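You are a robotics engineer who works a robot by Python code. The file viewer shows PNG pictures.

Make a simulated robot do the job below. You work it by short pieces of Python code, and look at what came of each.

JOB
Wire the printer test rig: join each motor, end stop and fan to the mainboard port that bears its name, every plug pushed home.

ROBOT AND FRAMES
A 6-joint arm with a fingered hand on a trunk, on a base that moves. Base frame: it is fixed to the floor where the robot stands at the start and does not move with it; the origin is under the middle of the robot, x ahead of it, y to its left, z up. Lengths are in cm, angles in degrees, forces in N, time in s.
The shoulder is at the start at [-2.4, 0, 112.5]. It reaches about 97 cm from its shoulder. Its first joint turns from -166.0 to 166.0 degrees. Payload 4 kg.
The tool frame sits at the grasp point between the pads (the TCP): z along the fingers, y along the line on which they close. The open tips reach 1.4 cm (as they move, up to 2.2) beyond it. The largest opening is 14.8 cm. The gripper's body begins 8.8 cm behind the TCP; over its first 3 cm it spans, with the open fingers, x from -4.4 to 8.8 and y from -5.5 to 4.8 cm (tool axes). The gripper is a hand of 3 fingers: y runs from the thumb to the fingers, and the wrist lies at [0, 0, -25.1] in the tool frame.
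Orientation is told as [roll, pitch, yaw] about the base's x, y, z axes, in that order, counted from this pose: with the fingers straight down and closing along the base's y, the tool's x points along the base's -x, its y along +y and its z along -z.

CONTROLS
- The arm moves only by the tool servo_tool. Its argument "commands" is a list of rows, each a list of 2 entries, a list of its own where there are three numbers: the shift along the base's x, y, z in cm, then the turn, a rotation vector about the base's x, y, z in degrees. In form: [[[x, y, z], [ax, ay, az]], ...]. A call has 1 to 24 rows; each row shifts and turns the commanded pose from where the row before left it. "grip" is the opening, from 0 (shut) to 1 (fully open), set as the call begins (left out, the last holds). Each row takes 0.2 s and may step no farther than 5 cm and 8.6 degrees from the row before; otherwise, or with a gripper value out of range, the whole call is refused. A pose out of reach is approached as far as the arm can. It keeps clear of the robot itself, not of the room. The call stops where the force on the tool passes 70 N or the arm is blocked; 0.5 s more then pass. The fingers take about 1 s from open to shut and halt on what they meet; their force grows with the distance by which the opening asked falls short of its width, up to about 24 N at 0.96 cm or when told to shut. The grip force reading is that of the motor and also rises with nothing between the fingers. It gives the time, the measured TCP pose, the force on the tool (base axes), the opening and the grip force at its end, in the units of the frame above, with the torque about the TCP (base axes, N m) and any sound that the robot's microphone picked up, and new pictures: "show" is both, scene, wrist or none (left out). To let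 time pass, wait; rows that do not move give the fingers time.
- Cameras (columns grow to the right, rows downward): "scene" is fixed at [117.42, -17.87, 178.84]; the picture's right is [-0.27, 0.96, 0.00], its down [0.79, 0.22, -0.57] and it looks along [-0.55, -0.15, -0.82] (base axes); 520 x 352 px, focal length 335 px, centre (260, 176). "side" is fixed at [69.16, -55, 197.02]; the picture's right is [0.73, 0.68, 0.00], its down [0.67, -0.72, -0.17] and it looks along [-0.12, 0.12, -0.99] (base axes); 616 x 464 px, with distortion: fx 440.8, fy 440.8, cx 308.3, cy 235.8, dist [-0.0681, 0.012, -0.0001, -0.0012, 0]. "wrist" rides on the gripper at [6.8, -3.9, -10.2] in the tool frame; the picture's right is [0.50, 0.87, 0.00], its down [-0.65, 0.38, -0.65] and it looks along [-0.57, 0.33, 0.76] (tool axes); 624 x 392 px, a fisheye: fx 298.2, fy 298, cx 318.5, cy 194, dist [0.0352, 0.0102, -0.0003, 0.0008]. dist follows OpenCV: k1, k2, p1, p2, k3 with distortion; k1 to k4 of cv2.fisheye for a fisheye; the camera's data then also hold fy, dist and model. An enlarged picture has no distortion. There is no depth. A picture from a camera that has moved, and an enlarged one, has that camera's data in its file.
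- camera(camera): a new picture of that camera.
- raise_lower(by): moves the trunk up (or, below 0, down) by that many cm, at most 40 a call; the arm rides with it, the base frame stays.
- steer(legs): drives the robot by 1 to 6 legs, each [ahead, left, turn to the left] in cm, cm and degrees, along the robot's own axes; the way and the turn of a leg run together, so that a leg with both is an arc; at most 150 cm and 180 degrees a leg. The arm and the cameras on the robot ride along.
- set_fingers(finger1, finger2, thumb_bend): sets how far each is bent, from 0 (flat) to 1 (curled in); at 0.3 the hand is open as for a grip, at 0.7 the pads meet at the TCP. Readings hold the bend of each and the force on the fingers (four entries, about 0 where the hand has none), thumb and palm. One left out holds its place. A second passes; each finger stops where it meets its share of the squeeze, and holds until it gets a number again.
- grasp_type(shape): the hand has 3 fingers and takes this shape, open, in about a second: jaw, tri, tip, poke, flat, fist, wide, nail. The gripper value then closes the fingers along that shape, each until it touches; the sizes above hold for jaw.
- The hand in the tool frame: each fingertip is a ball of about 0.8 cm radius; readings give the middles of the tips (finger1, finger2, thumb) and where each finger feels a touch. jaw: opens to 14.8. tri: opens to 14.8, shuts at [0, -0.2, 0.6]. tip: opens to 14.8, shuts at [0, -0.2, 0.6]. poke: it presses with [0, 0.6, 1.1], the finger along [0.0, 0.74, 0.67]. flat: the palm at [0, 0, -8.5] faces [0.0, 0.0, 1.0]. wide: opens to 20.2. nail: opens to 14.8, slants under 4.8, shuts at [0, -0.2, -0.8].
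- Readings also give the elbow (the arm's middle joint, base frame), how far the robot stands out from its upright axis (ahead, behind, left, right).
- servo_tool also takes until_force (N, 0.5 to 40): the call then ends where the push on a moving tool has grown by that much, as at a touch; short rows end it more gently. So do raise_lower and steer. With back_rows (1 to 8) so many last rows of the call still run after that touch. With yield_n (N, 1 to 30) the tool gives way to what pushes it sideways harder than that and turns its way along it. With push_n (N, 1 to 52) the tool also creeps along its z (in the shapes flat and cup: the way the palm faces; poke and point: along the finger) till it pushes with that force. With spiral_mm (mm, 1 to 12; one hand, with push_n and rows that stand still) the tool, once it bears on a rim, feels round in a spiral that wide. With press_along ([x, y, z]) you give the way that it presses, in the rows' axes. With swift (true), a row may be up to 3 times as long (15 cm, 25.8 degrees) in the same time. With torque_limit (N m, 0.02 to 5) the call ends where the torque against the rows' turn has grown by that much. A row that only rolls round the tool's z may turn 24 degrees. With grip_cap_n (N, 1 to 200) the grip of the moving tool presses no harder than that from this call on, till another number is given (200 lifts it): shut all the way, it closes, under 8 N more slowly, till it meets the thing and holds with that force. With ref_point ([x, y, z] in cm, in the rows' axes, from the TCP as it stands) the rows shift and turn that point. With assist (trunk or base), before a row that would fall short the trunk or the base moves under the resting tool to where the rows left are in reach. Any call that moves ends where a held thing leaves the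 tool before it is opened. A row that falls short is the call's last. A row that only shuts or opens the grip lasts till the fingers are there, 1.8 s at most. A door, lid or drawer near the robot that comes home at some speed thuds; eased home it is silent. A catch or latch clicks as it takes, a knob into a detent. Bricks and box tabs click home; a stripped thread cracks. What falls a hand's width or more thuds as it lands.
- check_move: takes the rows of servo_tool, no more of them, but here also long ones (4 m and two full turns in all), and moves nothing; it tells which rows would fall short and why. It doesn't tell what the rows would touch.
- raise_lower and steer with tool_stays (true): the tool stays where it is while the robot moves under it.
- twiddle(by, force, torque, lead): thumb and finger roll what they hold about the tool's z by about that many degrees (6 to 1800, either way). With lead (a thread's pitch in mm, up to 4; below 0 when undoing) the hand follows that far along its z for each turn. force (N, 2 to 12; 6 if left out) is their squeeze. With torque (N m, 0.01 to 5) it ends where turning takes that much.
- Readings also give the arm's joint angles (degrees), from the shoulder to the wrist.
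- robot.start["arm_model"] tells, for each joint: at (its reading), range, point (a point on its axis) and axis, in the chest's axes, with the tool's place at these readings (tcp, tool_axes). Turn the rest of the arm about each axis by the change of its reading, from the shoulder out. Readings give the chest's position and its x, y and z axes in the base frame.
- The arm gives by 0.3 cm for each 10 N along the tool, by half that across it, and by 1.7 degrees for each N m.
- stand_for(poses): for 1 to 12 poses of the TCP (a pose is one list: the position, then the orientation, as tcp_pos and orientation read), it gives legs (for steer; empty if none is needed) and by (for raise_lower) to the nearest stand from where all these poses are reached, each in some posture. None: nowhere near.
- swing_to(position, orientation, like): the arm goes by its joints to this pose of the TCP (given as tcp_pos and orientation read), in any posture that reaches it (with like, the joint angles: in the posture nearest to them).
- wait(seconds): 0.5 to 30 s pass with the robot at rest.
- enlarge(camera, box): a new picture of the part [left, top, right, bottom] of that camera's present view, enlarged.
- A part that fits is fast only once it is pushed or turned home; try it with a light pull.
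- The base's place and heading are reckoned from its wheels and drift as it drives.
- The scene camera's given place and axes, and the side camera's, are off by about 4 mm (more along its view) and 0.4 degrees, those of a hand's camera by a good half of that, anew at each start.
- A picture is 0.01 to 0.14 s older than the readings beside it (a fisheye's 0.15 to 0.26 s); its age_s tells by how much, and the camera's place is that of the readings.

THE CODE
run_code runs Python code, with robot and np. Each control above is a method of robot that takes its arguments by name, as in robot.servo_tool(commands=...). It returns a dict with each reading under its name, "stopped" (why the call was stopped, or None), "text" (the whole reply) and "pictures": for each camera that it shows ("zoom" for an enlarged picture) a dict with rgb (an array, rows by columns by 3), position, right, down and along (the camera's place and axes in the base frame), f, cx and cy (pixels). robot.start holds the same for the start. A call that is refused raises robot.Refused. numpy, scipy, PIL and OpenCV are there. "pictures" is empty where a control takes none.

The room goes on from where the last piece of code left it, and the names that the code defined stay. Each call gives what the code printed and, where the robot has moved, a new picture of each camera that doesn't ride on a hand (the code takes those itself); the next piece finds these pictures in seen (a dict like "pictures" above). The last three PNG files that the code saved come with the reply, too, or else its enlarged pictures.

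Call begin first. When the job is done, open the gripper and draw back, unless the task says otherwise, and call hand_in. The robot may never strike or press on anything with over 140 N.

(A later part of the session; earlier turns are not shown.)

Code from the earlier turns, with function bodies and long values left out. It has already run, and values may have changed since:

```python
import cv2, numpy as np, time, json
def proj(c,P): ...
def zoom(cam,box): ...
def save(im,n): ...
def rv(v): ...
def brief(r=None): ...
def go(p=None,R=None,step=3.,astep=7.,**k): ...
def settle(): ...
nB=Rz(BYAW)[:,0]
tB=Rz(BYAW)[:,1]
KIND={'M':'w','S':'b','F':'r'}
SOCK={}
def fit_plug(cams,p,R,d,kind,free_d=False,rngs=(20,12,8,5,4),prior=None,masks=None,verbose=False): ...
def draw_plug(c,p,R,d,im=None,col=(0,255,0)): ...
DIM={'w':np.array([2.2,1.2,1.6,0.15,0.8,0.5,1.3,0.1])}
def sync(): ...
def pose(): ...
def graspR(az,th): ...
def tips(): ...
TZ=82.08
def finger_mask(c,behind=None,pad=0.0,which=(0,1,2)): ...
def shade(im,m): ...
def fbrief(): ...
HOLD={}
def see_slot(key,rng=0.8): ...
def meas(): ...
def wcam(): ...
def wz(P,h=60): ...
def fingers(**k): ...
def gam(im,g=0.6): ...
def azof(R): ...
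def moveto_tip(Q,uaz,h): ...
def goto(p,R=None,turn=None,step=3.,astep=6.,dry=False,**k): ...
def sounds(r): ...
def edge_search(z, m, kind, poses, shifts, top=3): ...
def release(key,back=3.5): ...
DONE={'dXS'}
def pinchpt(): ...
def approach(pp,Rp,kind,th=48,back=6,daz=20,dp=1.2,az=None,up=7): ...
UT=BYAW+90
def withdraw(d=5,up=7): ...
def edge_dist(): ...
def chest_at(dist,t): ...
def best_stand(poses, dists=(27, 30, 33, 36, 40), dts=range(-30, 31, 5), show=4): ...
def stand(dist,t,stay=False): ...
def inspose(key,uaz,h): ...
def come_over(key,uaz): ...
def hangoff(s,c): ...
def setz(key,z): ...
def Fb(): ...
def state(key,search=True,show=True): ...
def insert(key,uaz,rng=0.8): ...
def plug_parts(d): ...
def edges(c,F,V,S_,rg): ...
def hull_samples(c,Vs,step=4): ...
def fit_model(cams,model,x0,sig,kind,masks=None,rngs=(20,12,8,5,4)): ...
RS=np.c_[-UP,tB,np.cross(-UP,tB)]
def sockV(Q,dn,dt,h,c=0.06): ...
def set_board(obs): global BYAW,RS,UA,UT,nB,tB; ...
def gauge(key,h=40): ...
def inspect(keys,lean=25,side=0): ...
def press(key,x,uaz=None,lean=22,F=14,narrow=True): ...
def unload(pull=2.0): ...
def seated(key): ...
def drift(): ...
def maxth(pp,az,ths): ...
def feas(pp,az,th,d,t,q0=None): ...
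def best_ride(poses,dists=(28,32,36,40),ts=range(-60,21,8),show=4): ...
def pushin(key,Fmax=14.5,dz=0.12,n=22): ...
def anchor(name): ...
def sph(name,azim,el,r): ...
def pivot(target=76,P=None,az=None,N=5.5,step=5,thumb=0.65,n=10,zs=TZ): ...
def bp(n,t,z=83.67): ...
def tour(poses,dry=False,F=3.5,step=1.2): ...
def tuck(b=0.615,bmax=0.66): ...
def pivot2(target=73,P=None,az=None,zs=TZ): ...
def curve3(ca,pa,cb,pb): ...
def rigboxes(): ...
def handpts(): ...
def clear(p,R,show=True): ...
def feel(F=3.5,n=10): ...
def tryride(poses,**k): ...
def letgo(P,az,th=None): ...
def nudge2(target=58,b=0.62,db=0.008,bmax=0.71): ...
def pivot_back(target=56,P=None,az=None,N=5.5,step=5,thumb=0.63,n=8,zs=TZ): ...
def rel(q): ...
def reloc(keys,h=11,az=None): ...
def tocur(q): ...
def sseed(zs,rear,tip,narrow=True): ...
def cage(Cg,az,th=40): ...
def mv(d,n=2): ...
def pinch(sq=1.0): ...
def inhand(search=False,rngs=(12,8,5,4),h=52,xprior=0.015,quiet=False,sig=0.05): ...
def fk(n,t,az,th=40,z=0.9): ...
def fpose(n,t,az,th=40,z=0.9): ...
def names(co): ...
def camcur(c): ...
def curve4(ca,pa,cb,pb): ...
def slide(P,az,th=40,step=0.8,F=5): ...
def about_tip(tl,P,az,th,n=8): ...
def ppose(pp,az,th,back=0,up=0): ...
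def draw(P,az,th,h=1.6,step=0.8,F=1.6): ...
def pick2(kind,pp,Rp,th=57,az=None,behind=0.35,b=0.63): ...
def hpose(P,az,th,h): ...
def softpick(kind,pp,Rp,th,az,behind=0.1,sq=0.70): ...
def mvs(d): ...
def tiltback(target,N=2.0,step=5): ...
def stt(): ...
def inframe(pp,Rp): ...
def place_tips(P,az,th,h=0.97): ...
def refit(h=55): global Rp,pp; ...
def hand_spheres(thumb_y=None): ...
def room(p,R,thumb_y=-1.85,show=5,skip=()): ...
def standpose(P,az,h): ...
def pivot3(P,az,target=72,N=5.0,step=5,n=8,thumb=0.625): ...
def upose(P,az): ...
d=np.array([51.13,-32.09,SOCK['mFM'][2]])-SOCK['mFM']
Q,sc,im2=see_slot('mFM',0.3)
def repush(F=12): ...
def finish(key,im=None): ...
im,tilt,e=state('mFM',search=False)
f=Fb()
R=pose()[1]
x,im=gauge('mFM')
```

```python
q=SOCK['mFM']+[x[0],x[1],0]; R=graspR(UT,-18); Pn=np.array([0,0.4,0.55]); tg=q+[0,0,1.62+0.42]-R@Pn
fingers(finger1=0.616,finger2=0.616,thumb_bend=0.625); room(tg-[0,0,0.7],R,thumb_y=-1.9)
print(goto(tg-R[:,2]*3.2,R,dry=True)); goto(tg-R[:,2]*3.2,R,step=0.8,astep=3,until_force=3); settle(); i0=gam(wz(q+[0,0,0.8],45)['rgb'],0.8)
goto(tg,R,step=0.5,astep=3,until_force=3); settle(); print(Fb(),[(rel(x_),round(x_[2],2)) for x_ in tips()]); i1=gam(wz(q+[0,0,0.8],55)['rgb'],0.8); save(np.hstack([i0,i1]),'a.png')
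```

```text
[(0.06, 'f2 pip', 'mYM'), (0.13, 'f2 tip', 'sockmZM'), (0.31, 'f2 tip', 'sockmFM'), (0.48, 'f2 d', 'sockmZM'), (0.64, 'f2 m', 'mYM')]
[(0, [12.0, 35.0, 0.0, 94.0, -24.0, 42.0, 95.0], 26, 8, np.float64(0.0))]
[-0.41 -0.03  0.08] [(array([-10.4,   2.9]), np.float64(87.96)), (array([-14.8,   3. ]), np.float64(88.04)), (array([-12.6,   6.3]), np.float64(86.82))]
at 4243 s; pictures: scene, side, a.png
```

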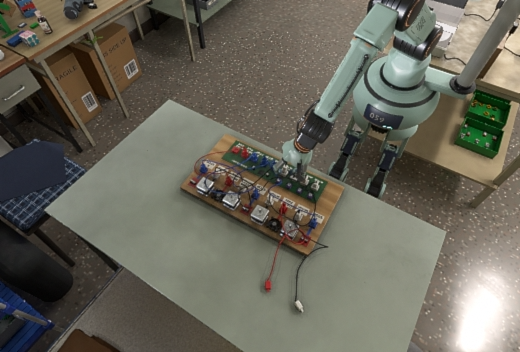

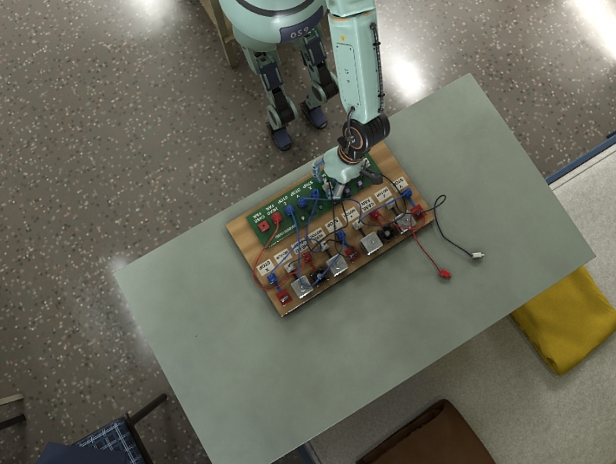

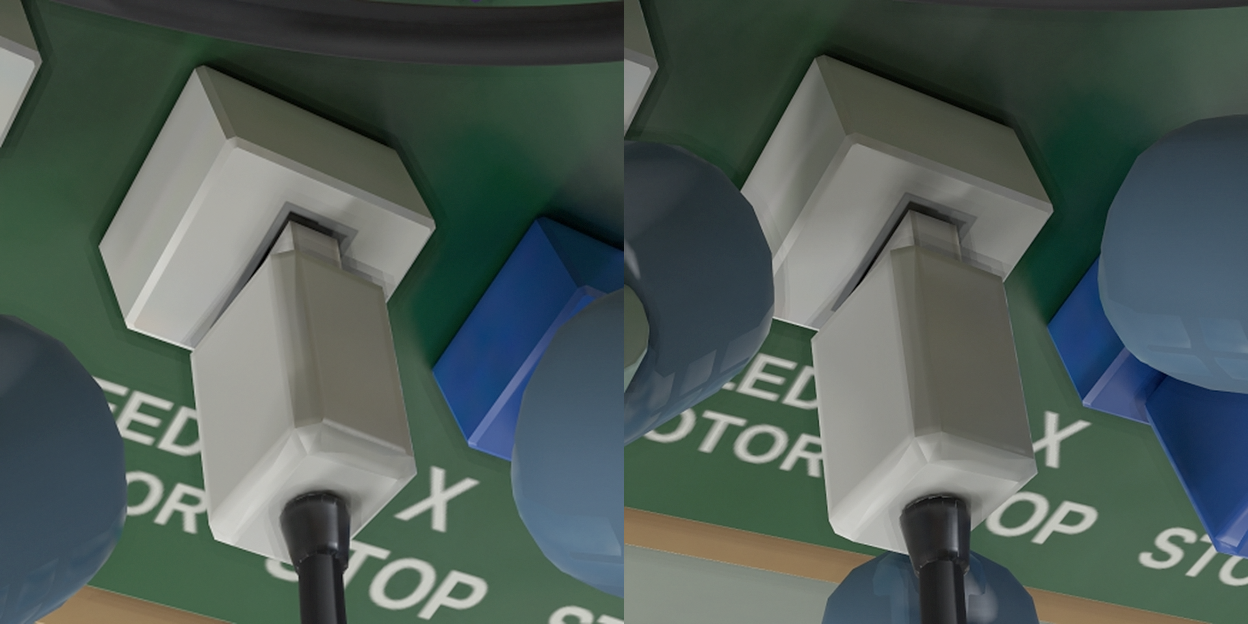

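```python
def standing(key,gaps=(0.2,0.4,0.6),tn=(-20,-10,0,10,20),tt=(-10,0,10),h=50):
    Q=SOCK[key]; kind=KIND[key[2]]; z=wz(Q+[0,0,1],h); m=finger_mask(z,np.linalg.norm(Q-z['position'])-1.5,pad=0.05); poses=[]
    for g in gaps:
        for a in tn:
            for b in tt:
                Rp=rv(a*tB-b*nB)@RS; poses.append((Q+[0,0,g-0.8]-Rp[:,0]*1.9,Rp))
    g=np.arange(-0.2,0.21,0.05); sh=np.array([[a,b,0] for a in g for b in g]); best=None
    for sc,p1,R1 in edge_search(z,m,kind,poses,sh,top=5):
        p2,R2,d,q=fit_plug([z],p1,R1,DIM[kind],kind,prior=lambda pp,RR:list(((pp+RR[:,0]*1.7-Q)[:2])/0.1),rngs=(12,8,5,4),masks=[m]); s=q['n'][0][0]*np.exp(-(q['rms']/0.03)**2)
        if best is None or s>best[0]: best=(s,p2,R2,q)
    s,p2,R2,q=best; e=p2+R2[:,0]*1.9-Q; a=R2[:,0]; print('tip',np.round([e@nB,e@tB,e[2]],2),'tilt',np.degrees([-a@nB,-a@tB]).round(1),q)
    return p2,R2,shade(draw_plug(z,p2,R2,DIM[kind],gam(z['rgb'],0.85)),m)
pw,Rw,im=standing('mFM'); save(im,'a.png'); print(RS)
```

```text
tip [-0.18 -0.18 -0.46] tilt [-7.1  7. ] {'n': [(128, 149)], 'rms': 0.014}
[[-0.    0.31  0.95]
 [-0.    0.95 -0.31]
 [-1.    0.    0.  ]]
at 4243 s; pictures: a.png
```

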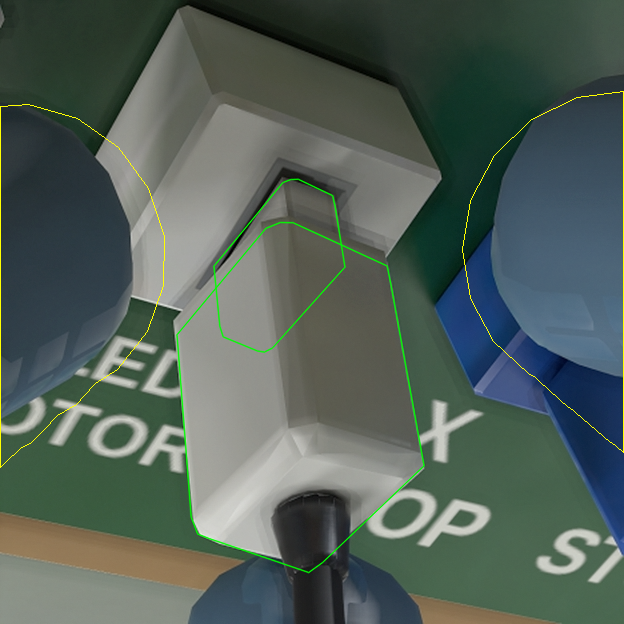

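```python
fingers(thumb_bend=0.632); fingers(finger1=0.64,finger2=0.64); fingers(finger1=0.74,finger2=0.74); fingers(finger1=1,finger2=1); settle(); fbrief(); print(Fb())
wcam(); p,R=meas(); HOLD.update(kind='w',p=R.T@(q+[0,0,1.1+0.35]-p),R=R.T@RS); im,tilt,e=state('mFM',search=False); print([(rel(x_),round(x_[2],2)) for x_ in tips()]); save(im,'a.png')
```

```text
bend [0.68, 0.68, 0.63] tips [[1.33, 0.35, 0.49], [-1.25, 0.44, 0.54], [-0.02, -2.03, 0.59]] ff [9.3, 9.2, 0.0, 0.0, 0.0, 0.0] touch [[0.8, 0.13, 0.47], [-0.73, 0.16, 0.5], None] F [-0.5, -4.2, 1.4]
[ 0.17 -4.07  1.16]
  tilt n,t [-7. -3.] tip [ 0.21 -0.03 -0.47] pinch along -0.60 up -0.12 F [ 0.17 -4.07  1.16] [(39, 157)]
[(array([-11.3,   3.7]), np.float64(87.87)), (array([-13.8,   3.6]), np.float64(87.85)), (array([-12.6,   5.9]), np.float64(87.05))]
at 4247 s; pictures: scene, side, a.png
```

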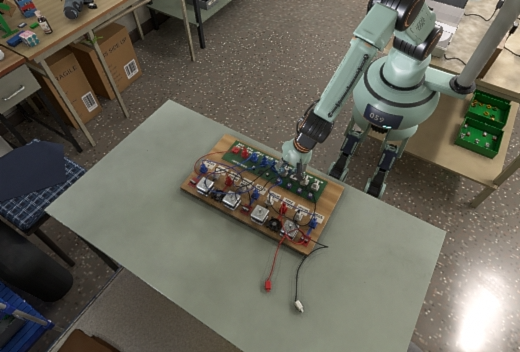

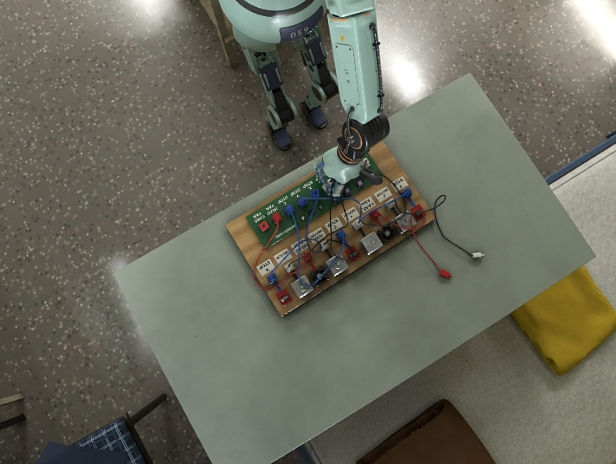

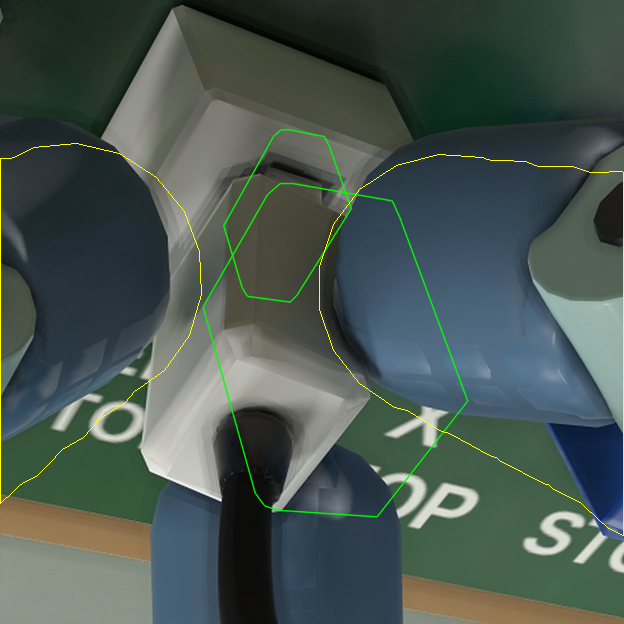

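```python
fingers(finger1=0.64,finger2=0.64); fingers(finger1=0.622,finger2=0.622); settle(); sync(); print(Fb())
pw,Rw,im=standing('mFM',tn=(-15,-7,0,7),tt=(0,8,16,24)); print(rel(pw),pw[2],[(rel(x_),round(x_[2],2)) for x_ in tips()]); save(im,'a.png')
```

```text
[ 0.03 -0.1   0.23]
tip [-0.19 -0.21 -0.29] tilt [ 1.4 12.9] {'n': [(89, 139)], 'rms': 0.013}
[-12.6   4.1] 87.36216514755749 [(array([-10.7,   3. ]), np.float64(88.08)), (array([-14.6,   3. ]), np.float64(88.06)), (array([-12.6,   6. ]), np.float64(87.07))]
at 4250 s; pictures: scene, side, a.png
```

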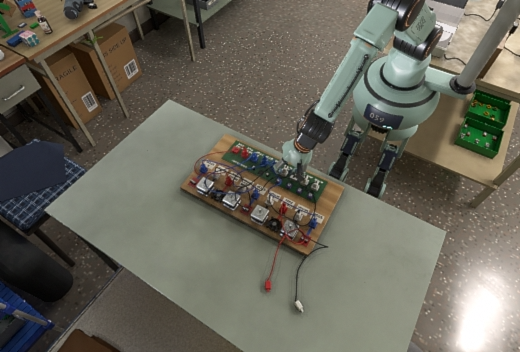

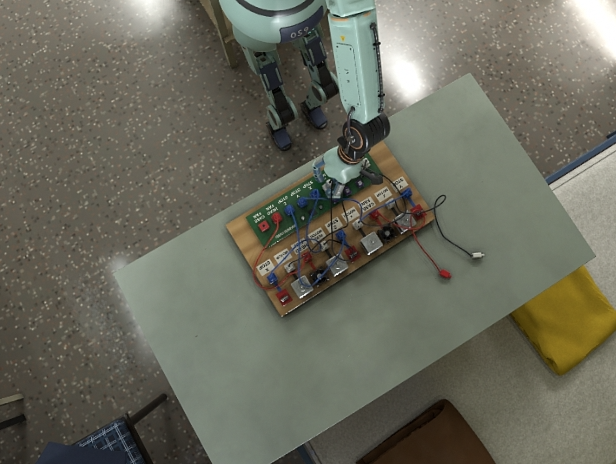

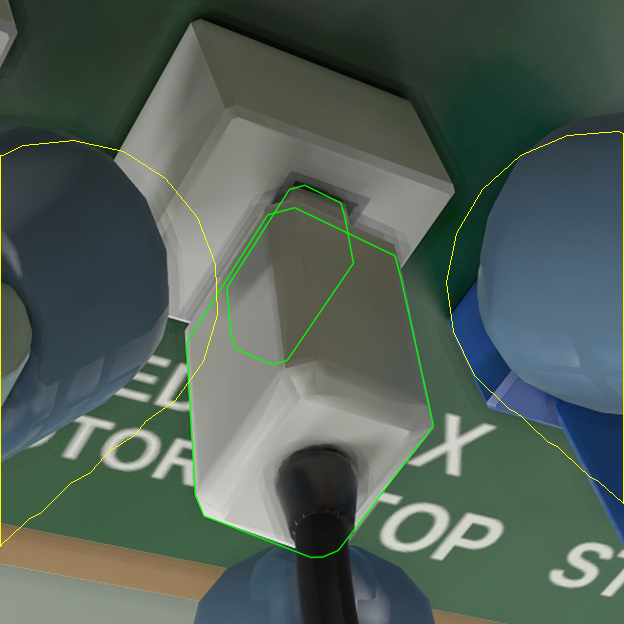

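```python
go(pose()[0]+tB*0.85+nB*0.05-[0,0,0.05],step=0.3); settle(); fingers(finger1=0.642,finger2=0.642); print([(rel(x_),round(x_[2],2)) for x_ in tips()])
fingers(finger1=0.662,finger2=0.662); settle(); fbrief(); print(Fb(),[(rel(x_),round(x_[2],2)) for x_ in tips()])
for i in range(5):
    tm=(tips()[:2].mean(0)-SOCK['mFM'])@tB; f=Fb(); print('pinch t %.2f'%tm,f)
    if abs(tm+0.05)<0.08: break
    mvs(tB*np.clip(-0.05-tm,-0.18,0.18)+nB*np.clip(0.03*f[0],-0.05,0.05)+[0,0,-0.03])
pw,Rw,im=standing('mFM',tn=(-7,0,7),tt=(-8,0,8,16)); p,R=meas(); HOLD.update(kind='w',p=R.T@(pw-p),R=R.T@Rw); save(im,'a.png'); fbrief()
```

```text
[(array([-10.9,   4.1]), np.float64(87.84)), (array([-14.,   4.]), np.float64(87.93)), (array([-12.5,   6.9]), np.float64(86.98))]
bend [0.66, 0.66, 0.63] tips [[1.49, 0.63, 0.63], [-1.32, 0.7, 0.72], [-0.02, -2.03, 0.59]] ff [4.5, 4.7, 0.0, 0.0, 0.1, 0.0] touch [[0.84, 0.67, 0.56], [-0.83, 0.72, 0.57], None] F [-0.3, -1.3, 0.6]
[-0.04 -1.79  1.19] [(array([-11. ,   4.3]), np.float64(87.77)), (array([-13.8,   4.2]), np.float64(87.7)), (array([-12.5,   6.9]), np.float64(87.0))]
pinch t 0.38 [-0.04 -1.79  1.19]
pinch t 0.34 [ 0.52 -0.27  2.93]
pinch t 0.23 [0.18 0.53 3.13]
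pinch t 0.01 [0.61 0.99 2.54]
tip [-0.12 -0.04 -0.2 ] tilt [4.2 9.9] {'n': [(87, 138)], 'rms': 0.012}
bend [0.66, 0.67, 0.63] tips [[1.33, 0.67, 0.47], [-1.33, 0.54, 0.47], [-0.02, -2.03, 0.59]] ff [5.3, 4.8, 0.0, 0.0, 0.1, 0.0] touch [[0.81, 0.5, 0.59], [-0.75, 0.59, 0.52], None] F [0.3, -0.2, 2.8]
at 4256 s; pictures: scene, side, a.png
```

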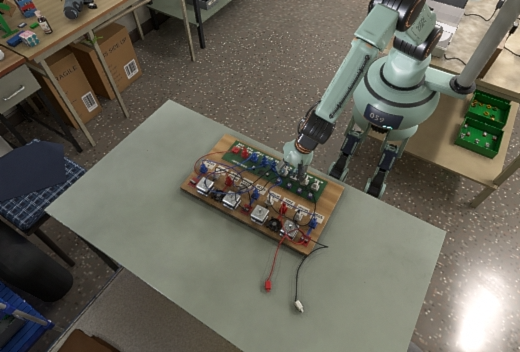

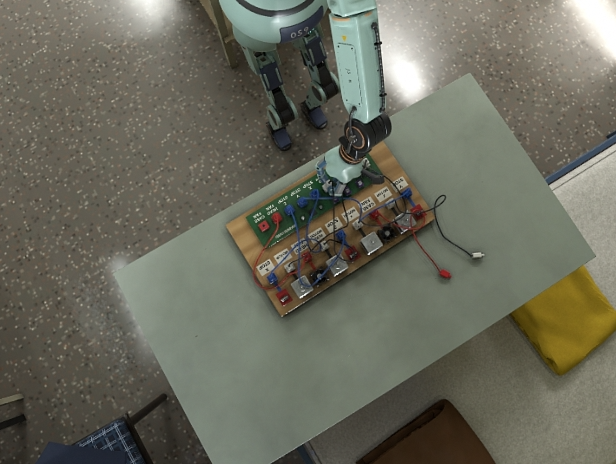

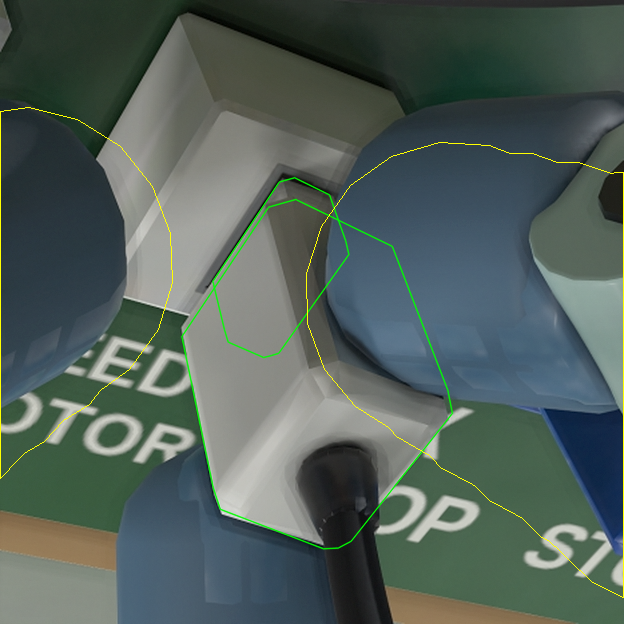

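```python
mvs(-tB*0.2); mvs(-tB*0.15); print(Fb()); fingers(finger1=0.74,finger2=0.74); settle(); print(Fb()); mvs(-tB*0.12); fingers(finger1=1,finger2=1); settle(); print(Fb()); fbrief()
pw,Rw,im=standing('mFM',gaps=(0.2,0.35,0.5),tn=(-7,0,7),tt=(-8,0,8,16)); p,R=meas(); HOLD.update(kind='w',p=R.T@(pw-p),R=R.T@Rw); im2,tilt,e=state('mFM',search=False); save(np.hstack([im,im2]),'a.png'); print([(rel(x_),round(x_[2],2)) for x_ in tips()])
```

```text
[0.6  0.7  2.48]
[0.64 0.16 4.08]
[ 0.48 -0.07  1.7 ]
bend [0.68, 0.68, 0.63] tips [[1.32, 0.33, 0.48], [-1.29, 0.14, 0.54], [-0.02, -2.03, 0.59]] ff [10.5, 9.9, 0.0, 0.0, 0.1, 0.0] touch [[0.78, 0.13, 0.48], [-0.82, 0.19, 0.51], None] F [0.7, -0.7, 1.5]
tip [-0.02  0.05  0.1 ] tilt [ 7.6 11. ] {'n': [(74, 135)], 'rms': 0.011}
  tilt n,t [4. 8.] tip [-0.26 -0.18 -0.39] pinch along -0.33 up -0.27 F [ 0.48 -0.07  1.7 ] [(83, 141)]
[(array([-11.3,   3.7]), np.float64(87.76)), (array([-13.9,   3.9]), np.float64(87.65)), (array([-12.6,   5.9]), np.float64(86.94))]
at 4261 s; pictures: scene, side, a.png
```

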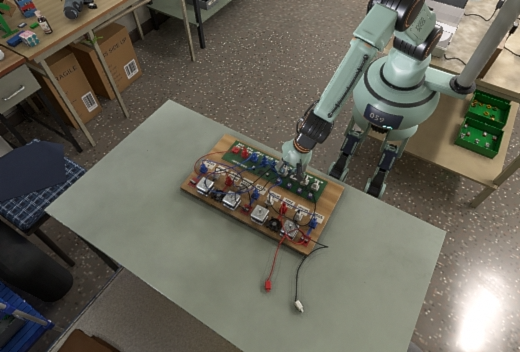

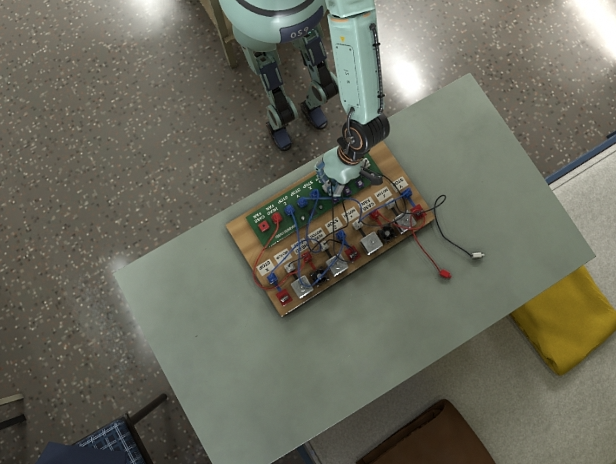

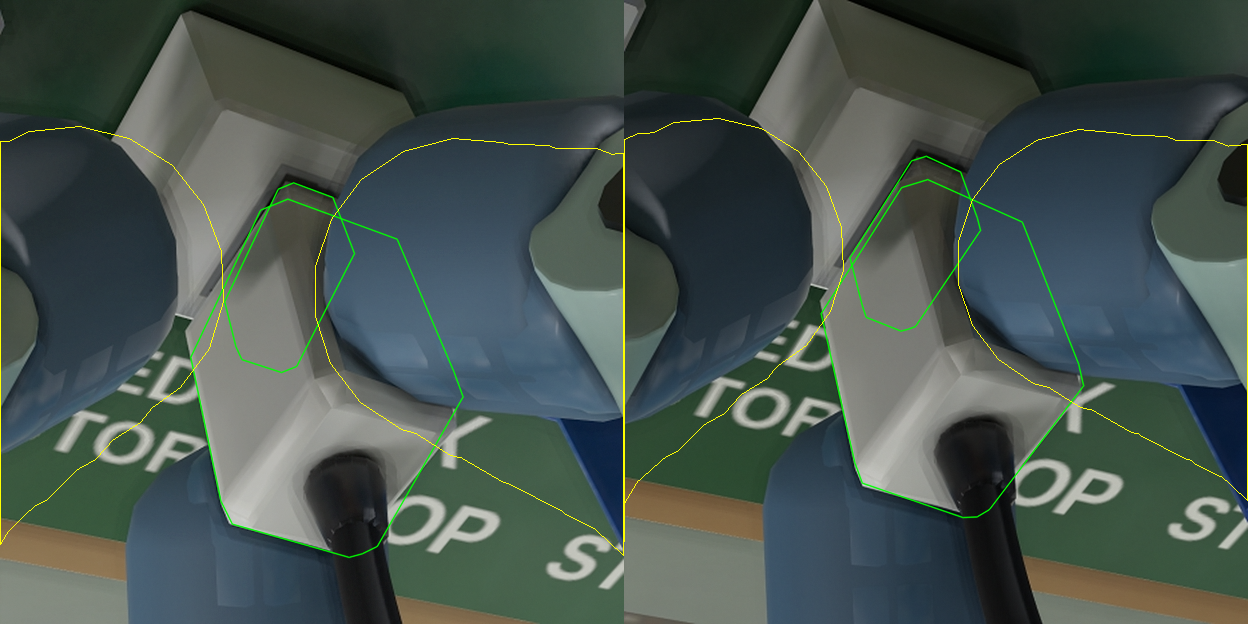

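```python
def swing(C_,w):
    p,R=pose(); Q=rv(w); r=go(C_+Q@(p-C_),Q@R,step=0.2,astep=2); settle()
swing(SOCK['mFM']-[0,0,0.2],nB*7-tB*2); print(Fb()); im,tilt,e=state('mFM',search=False); print([(rel(x_),round(x_[2],2)) for x_ in tips()]); room(pose()[0]-[0,0,0.7],pose()[1],thumb_y=-2.0,show=4)
if abs(tilt).max()<6: finish('mFM')
else: save(im,'a.png')
```

```text
[-0.97 -0.27  2.62]
  tilt n,t [3. 1.] tip [-0.22 -0.19 -0.43] pinch along -0.29 up -0.29 F [-0.97 -0.27  2.62] [(85, 141)]
[(array([-11.2,   3.4]), np.float64(87.72)), (array([-13.9,   3.6]), np.float64(87.54)), (array([-12.6,   5.7]), np.float64(87.11))]
[(0.13, 'f2 tip', 'sockmFM'), (0.23, 'f1 tip', 'sockmFM'), (0.39, 'f0 tip', 'sockmFM'), (0.48, 'f2 tip', 'sockmZM')]
-0.39:4.7(-1.0,-0.9) -0.52:6.4(-0.8,-1.2)[3,1 d-0.45] -0.48:7.1(-0.9,-0.7)[3,1 d-0.46] -0.52:8.9(-0.6,-1.2)[4,1 d-0.43] -0.70:6.8(-0.1,-0.8)['heard: snap'] -0.79:7.9(-0.0,-0.5) -0.82:9.2(0.1,-0.8) -0.83:10.8(-0.4,-0.3) -0.86:11.8(-0.5,-0.8) -0.96:13.8(-0.9,-0.5) -1.13:15.5(-1.7,-0.4)
pull 12.3 7.8 5.3 2.7 2.7 0.9 -0.0 -0.1 -0.3 -1.4 -1.2 -0.8
  tilt n,t [6. 0.] tip [-0.25 -0.05 -0.63] pinch along -0.34 up -0.25 F [0.28 0.95 0.52] [(73, 138)]
NOT seated
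at 4280 s; pictures: scene, side, a.png
```

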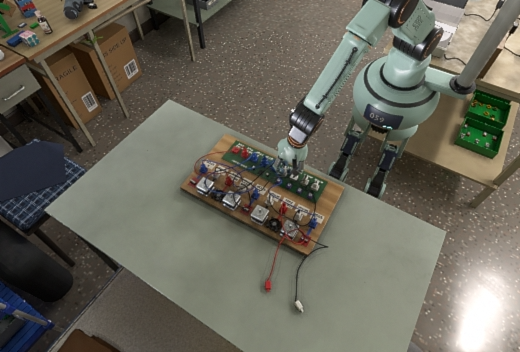

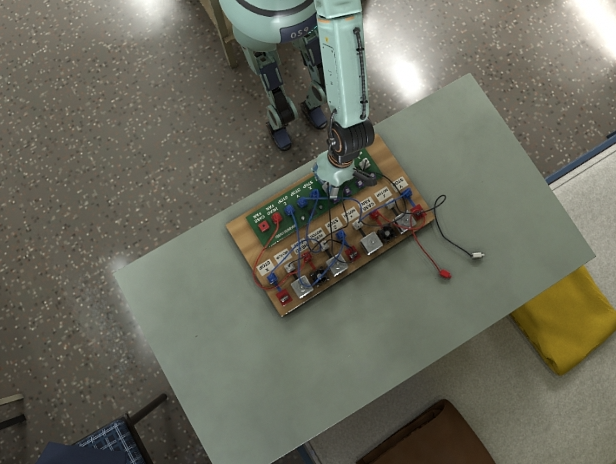

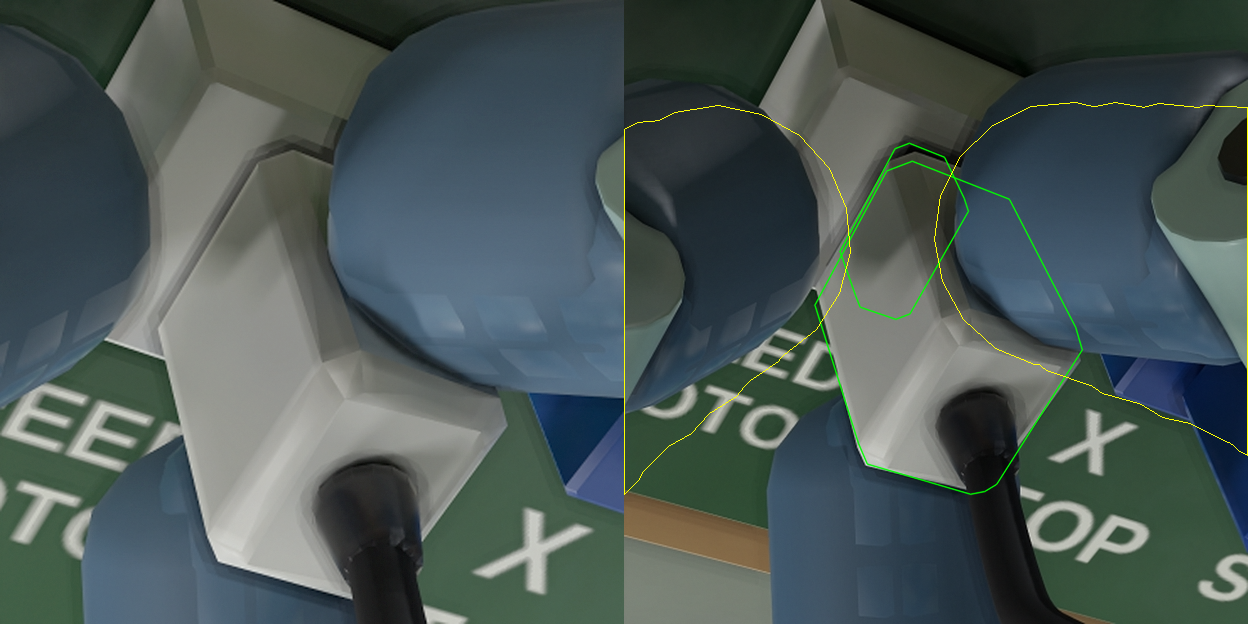

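```python
log=[]
for i in range(14):
    f=Fb(); r=mvs(np.clip(0.03*(f[0]*nB+f[1]*tB),-0.05,0.05)+[0,0,-0.11]); log.append('%.1f(%.1f,%.1f)T%.0f%s'%(Fb()[2],Fb()[0],Fb()[1],r['finger forces'][4],sounds(r) or ''))
    if Fb()[2]-min(r['finger forces'][4],5)>14: break
print(' '.join(log))
for i in range(12):
    if Fb()[2]<5: break
    mvs(np.array([0,0,0.12]))
sync(); im=release('mFM'); DONE.add('mFM'); save(im,'a.png')
```

```text
-0.2(-0.1,0.6)T0 0.6(-0.4,0.6)T0 4.2(-0.6,0.2)T0 5.9(0.3,-0.9)T0 7.0(-0.7,-1.0)T0 6.8(-0.5,-0.7)T0 7.8(0.3,0.0)T0 9.1(-0.4,0.2)T0 11.1(-0.1,0.3)T0 13.0(-0.9,0.3)T0 13.5(0.5,-0.5)T0 15.3(-0.7,-0.0)T0
mFM gap 0.03 tilt 0.7 0.6 shift [-0.04 -0.11 -0.07] [(321, 339)] 0.006
at 4297 s; pictures: scene, side, a.png
```

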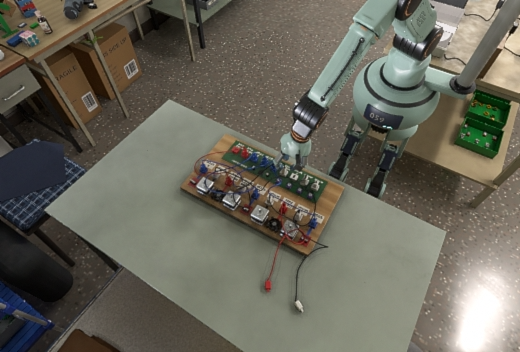

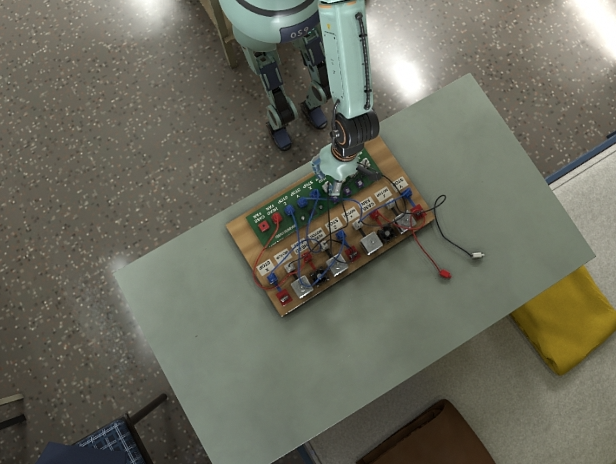

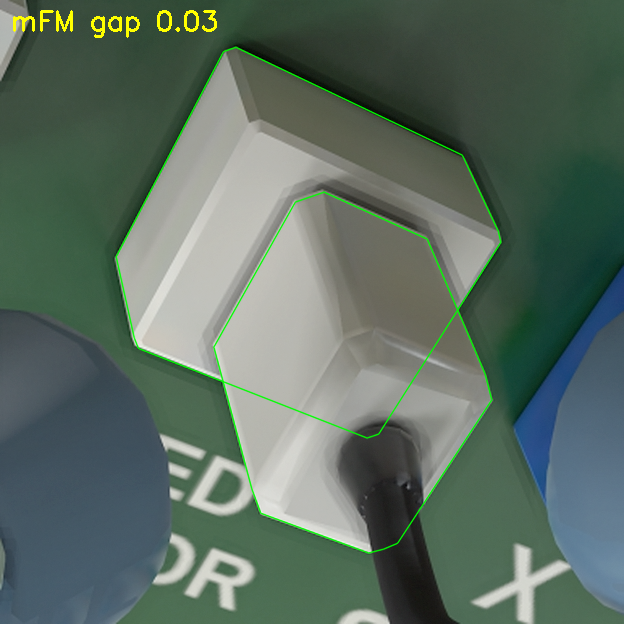

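```python
def finish(key,im=None):
    snap=pushin(key)
    im2=gam(wz(SOCK[key]+[0,0,0.5],40)['rgb'],0.8)
    for i in range(15):
        if Fb()[2]<4.5: break
        mvs(np.array([0,0,0.12]))
    if snap: sync(); im3=release(key); DONE.add(key); print('seated',key,len(DONE))
    else: im3=state(key,search=False)[0]; print('NOT seated')
    o=np.hstack([im2,im3]); save(o if im is None else cv2.resize(np.hstack([im,o]),None,fx=0.7,fy=0.7,interpolation=cv2.INTER_AREA),'a.png')
fingers(finger1=0.6,finger2=0.6,thumb_bend=0.58); withdraw(4,9); brief()
zs=zoom('side',[360,160,520,300]); im=zs['rgb'].copy(); zsc=camcur(zs)
for n in range(0,31,5):
    for t in range(10,46,5):
        u=proj(zsc,[bp(n,t,TZ)])[0]; cv2.circle(im,(int(u[0]),int(u[1])),2,(255,255,0),-1)
        if t%10==0 and n%10==0: cv2.putText(im,'%d,%d'%(n,t),(int(u[0])+3,int(u[1])),0,0.4,(255,255,0),1)
save(cv2.resize(im,None,fx=1.6,fy=1.6,interpolation=cv2.INTER_CUBIC),'b.png'); save(zoom('scene',[235,180,355,320])['rgb'],'c.png')
```

```text
t 4304.2 p [51.12, -30.62, 103.5] o [11.1, 1.9, 161.8] F [-0.1, -1.1, -0.7] T [0.02, 0.05, -0.06] w 3.56 ff 0.1 q [16.0, 24.2, 0.0, 89.5, -9.9, 54.5, 79.3]   []
at 4304 s; pictures: scene, side, b.png, c.png
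```

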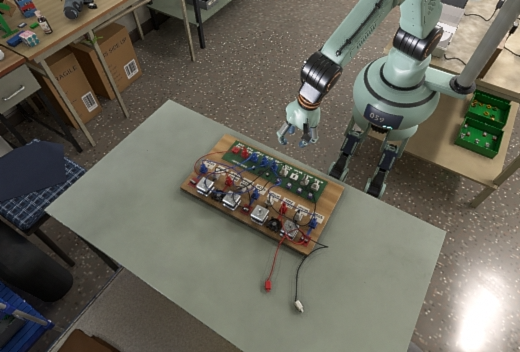

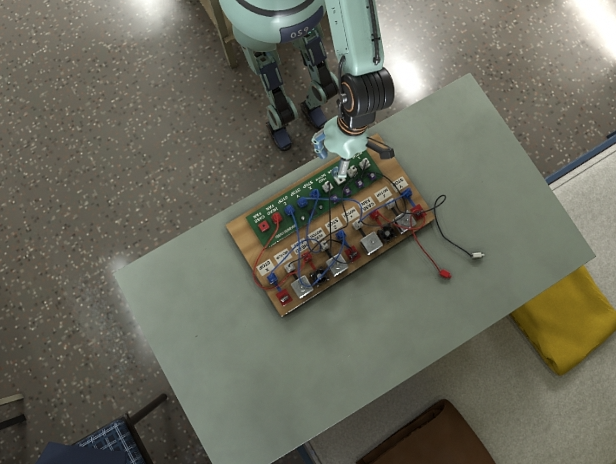

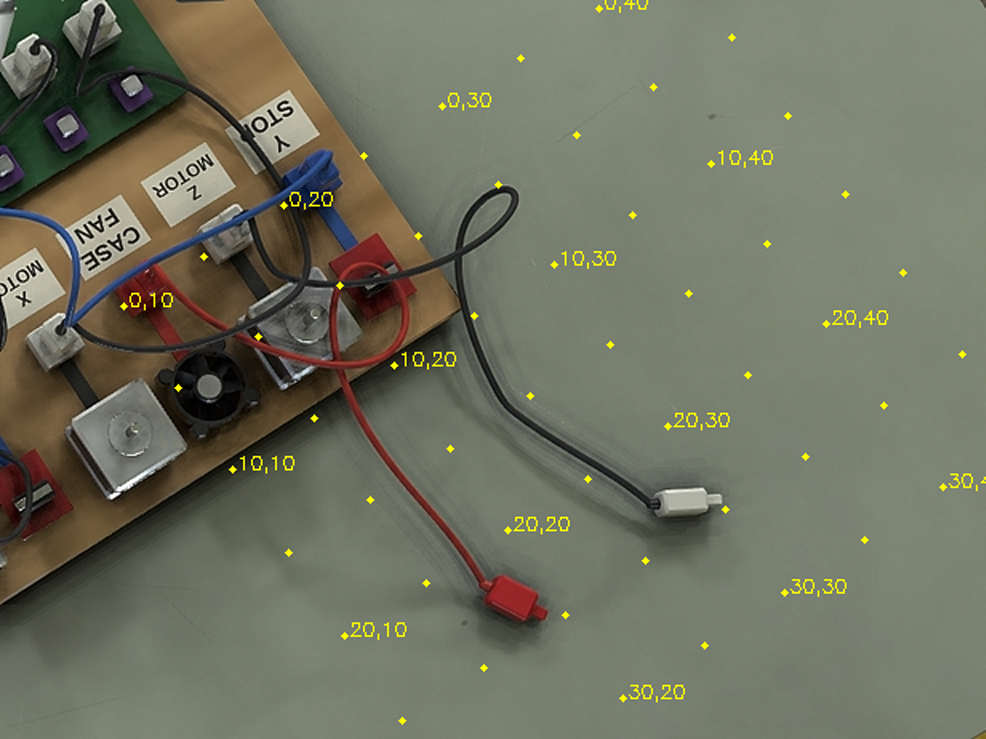

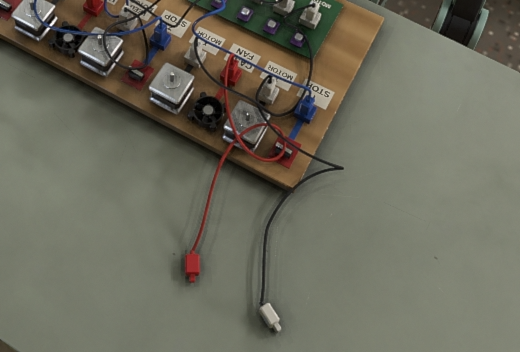

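```python
pp,Rp=sseed(zs,(412,314),(450,311),True); az_=azof(Rp)
ps=[ppose(pp,az_,45,6,7),ppose(pp,az_,56,3.2),ppose(pp,az_,56)]; clear(*ps[-1])
PV=bp(8,35,TZ+2.0); ps+=[ppose(bp(16,34,TZ+5),80,15),ppose(PV,110,-34),ppose(PV,110,-14)]
print(tryride(ps,dists=(28,31,34),ts=range(-12,13,6)))
```

```text
p [ 92.58 -20.22  82.88] az 44.5 el 0.0 roll 0.0 [23.3 27.9]
[(5.3, 'wood', [-4.2, 2.1, -6.5]), (5.4, 'wood', [-4.7, 2.3, -4.3])]
(np.float64(45.1), 28, 0, 30, 18, [9.0, 70.0, 0.0, 50.0, 71.0, 58.0, 64.0], [-21.0, 50.0, 0.0, 76.0, -23.0, 44.0, 89.0])
(np.float64(44.9), 28, -6, 25, 16, [4.0, 67.0, 0.0, 55.0, 74.0, 53.0, 63.0], [-26.0, 53.0, 0.0, 70.0, -23.0, 49.0, 92.0])
(np.float64(44.7), 28, 6, 26, 21, [14.0, 73.0, 0.0, 42.0, 67.0, 64.0, 67.0], [-16.0, 48.0, 0.0, 81.0, -23.0, 41.0, 84.0])
(np.float64(44.7), 28, 6.3, 25, 21, [14.0, 74.0, 0.0, 41.0, 67.0, 64.0, 67.0], [-15.0, 48.0, 0.0, 81.0, -23.0, 40.0, 84.0])
(28, 0)
at 4304 s; pictures: none, as the robot has not moved
```

```python
goto(bp(-8,12,107),graspR(65,10),until_force=4,step=2); stand(28.3,0); sync()
goto(*ppose(pp,44,35,8,12),until_force=4,step=2)
pp,Rp,im=approach(pp,Rp,'w',th=50,back=6,dp=1.8,up=5); save(im,'a.png'); print(rel(pp)); save(gam(wz(pp,130)['rgb'],0.8),'c.png')
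```

```text
base [18.61, -4.98, -18.8] None
stand [28.3  0.4]
t 4324.6 p [89.23, -23.42, 86.73] o [-50.1, 0.1, 134.4] F [0.3, 0.0, 0.2] T [-0.03, -0.02, -0.01] w 3.69 ff 0.1 q [9.7, 66.3, 0.0, 51.2, 62.7, 57.0, 69.6]   []
found p [ 92.76 -21.19  82.83] az 43.0 el -1.1 roll -0.9 {'n': [(142, 164)], 'rms': 0.007}
[23.8 27. ]
at 4325 s; pictures: scene, side, a.png, c.png
```

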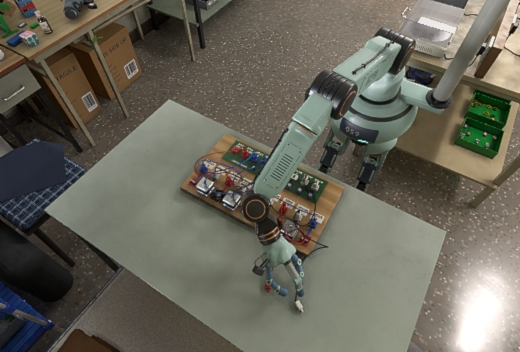

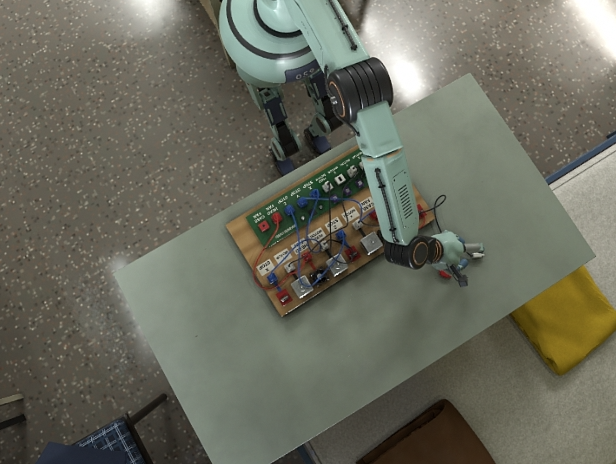

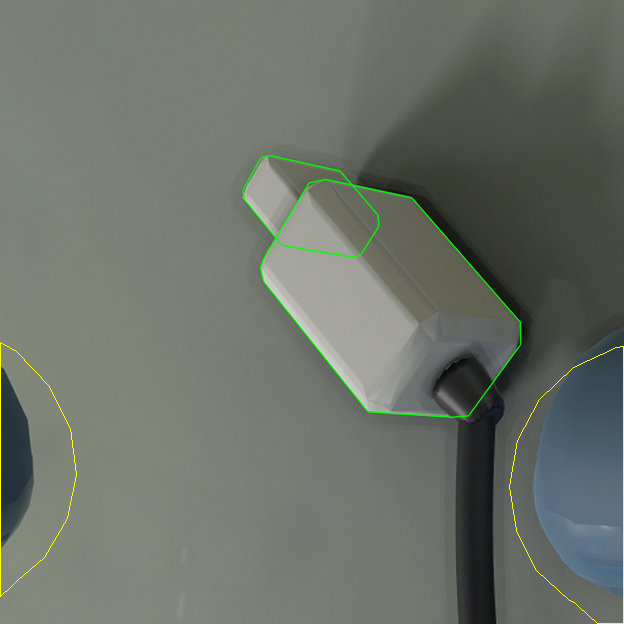

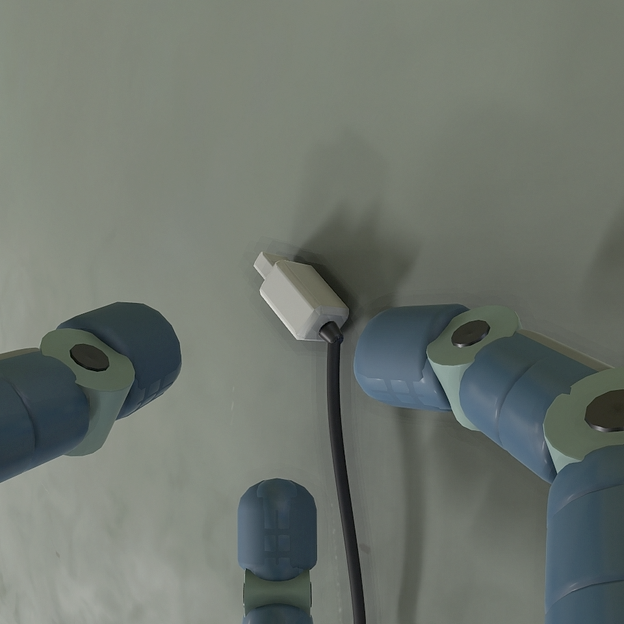

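```python
pick2('w',pp,Rp,th=56,behind=0.42)
```

```text
plug p [ 92.77 -21.15  82.76] az 45.9 el -4.9 roll -1.5 {'n': [(88, 154)], 'rms': 0.009}
down: tips z [83.01 82.89] F [0.22, 0.32, -0.02] touch None 
plug p [ 92.76 -21.17  82.82] az 42.9 el -0.8 roll -2.0 {'n': [(100, 160)], 'rms': 0.007}
correct along -0.04 side -0.09
before squeeze [82.96 83.  ] [0.32, -0.42, 0.09]
inhand p [-0.01 -0.21  0.73] xm -0.01 theta 54.0 ax -0.5 roll 1.2 pinch along -0.34 up 0.01 {'n': [(70, 160)], 'rms': 0.006}
bend [0.7, 0.69, 0.59] tips [[1.13, 0.03, 0.42], [-1.18, -0.07, 0.47], [-0.01, -2.72, 0.6]] ff [9.6, 9.7, 0.0, 0.0, 0.0, 0.1] touch [[0.56, -0.05, 0.37], [-0.54, 0.0, 0.43], None] F [0.6, 0.2, 0.9]
at 4336 s; pictures: scene, side, a.png
```

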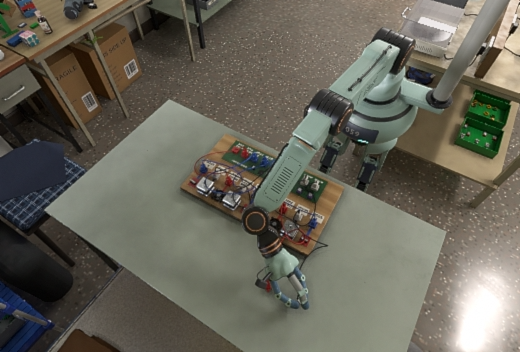

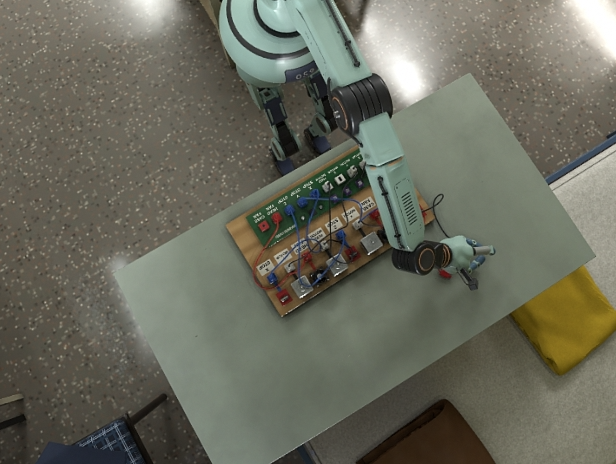

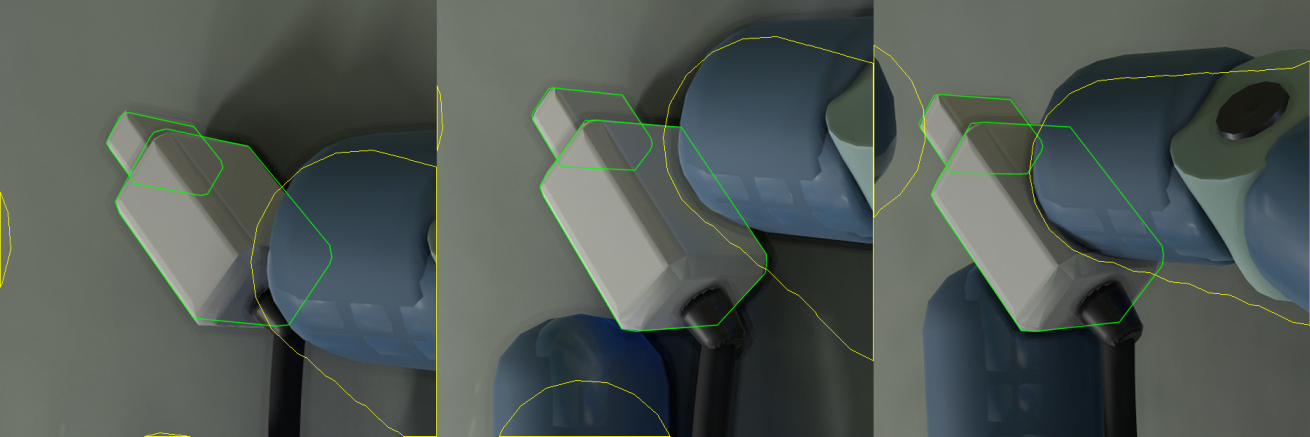

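```python
way=[hpose(bp(19,35),65,30,5),hpose(bp(12,38),100,-30,5)]; tour(way,dry=True); tour(way,F=2.5); settle(); save(pivot2(target=74,P=bp(12,38)[:2],az=100),'a.png'); fbrief(); save(zoom('scene',[235,160,395,320])['rgb'],'c.png')
```

```text
[ 90. -13.  88.] [-3. 71.  0. 30. 31. 70. 89.] 28 6 0.0
[85. -7. 88.] [-27.  59.   0.  56. -38.  63. 108.] 22 7 0.0
  thumb 0.615 below tip by 0.07 f 0.0 theta 54.9 up 0.02
  thumb 0.623 below tip by -0.01 f 0.1 theta 54.8 up -0.01
  thumb 0.631 below tip by -0.04 f 0.0 theta 54.9 up 0.00
stands: tip z 81.93 [-0.41, 0.79, 6.74] [11.4, 11.1, 0.0, 0.0, 0.3, 0.0]
  th -34 theta 57.5 lean -1.5 along -0.40 up 0.03 [0.75, -0.42, 5.38] 0.0 [(69, 158)]
  th -29 theta 61.6 lean -0.9 along -0.38 up -0.01 [0.0, -0.27, 5.2] 0.0 [(68, 156)]
  th -24 theta 67.2 lean -1.5 along -0.33 up -0.01 [-0.21, -0.93, 5.93] 0.0 [(70, 152)]
  th -19 theta 71.7 lean -0.9 along -0.31 up -0.01 [0.28, -0.67, 4.83] 0.1 [(76, 149)]
  th -14 theta 77.5 lean -1.6 along -0.22 up -0.05 [0.27, -0.66, 2.25] 0.1 [(82, 145)]
inhand p [-0.09 -0.02  0.66] xm -0.07 theta 76.6 ax -2.1 roll 1.2 pinch along -0.31 up -0.02 {'n': [(81, 146)], 'rms': 0.009}
bend [0.71, 0.7, 0.6] tips [[1.08, 0.06, 0.38], [-1.12, 0.08, 0.35], [-0.1, -2.61, 0.5]] ff [9.1, 9.0, 0.0, 0.0, 0.0, 0.0] touch [[0.54, 0.09, 0.52], [-0.69, 0.05, 0.39], None] F [-0.2, -0.7, -1.2]
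at 4366 s; pictures: scene, side, a.png, c.png
```

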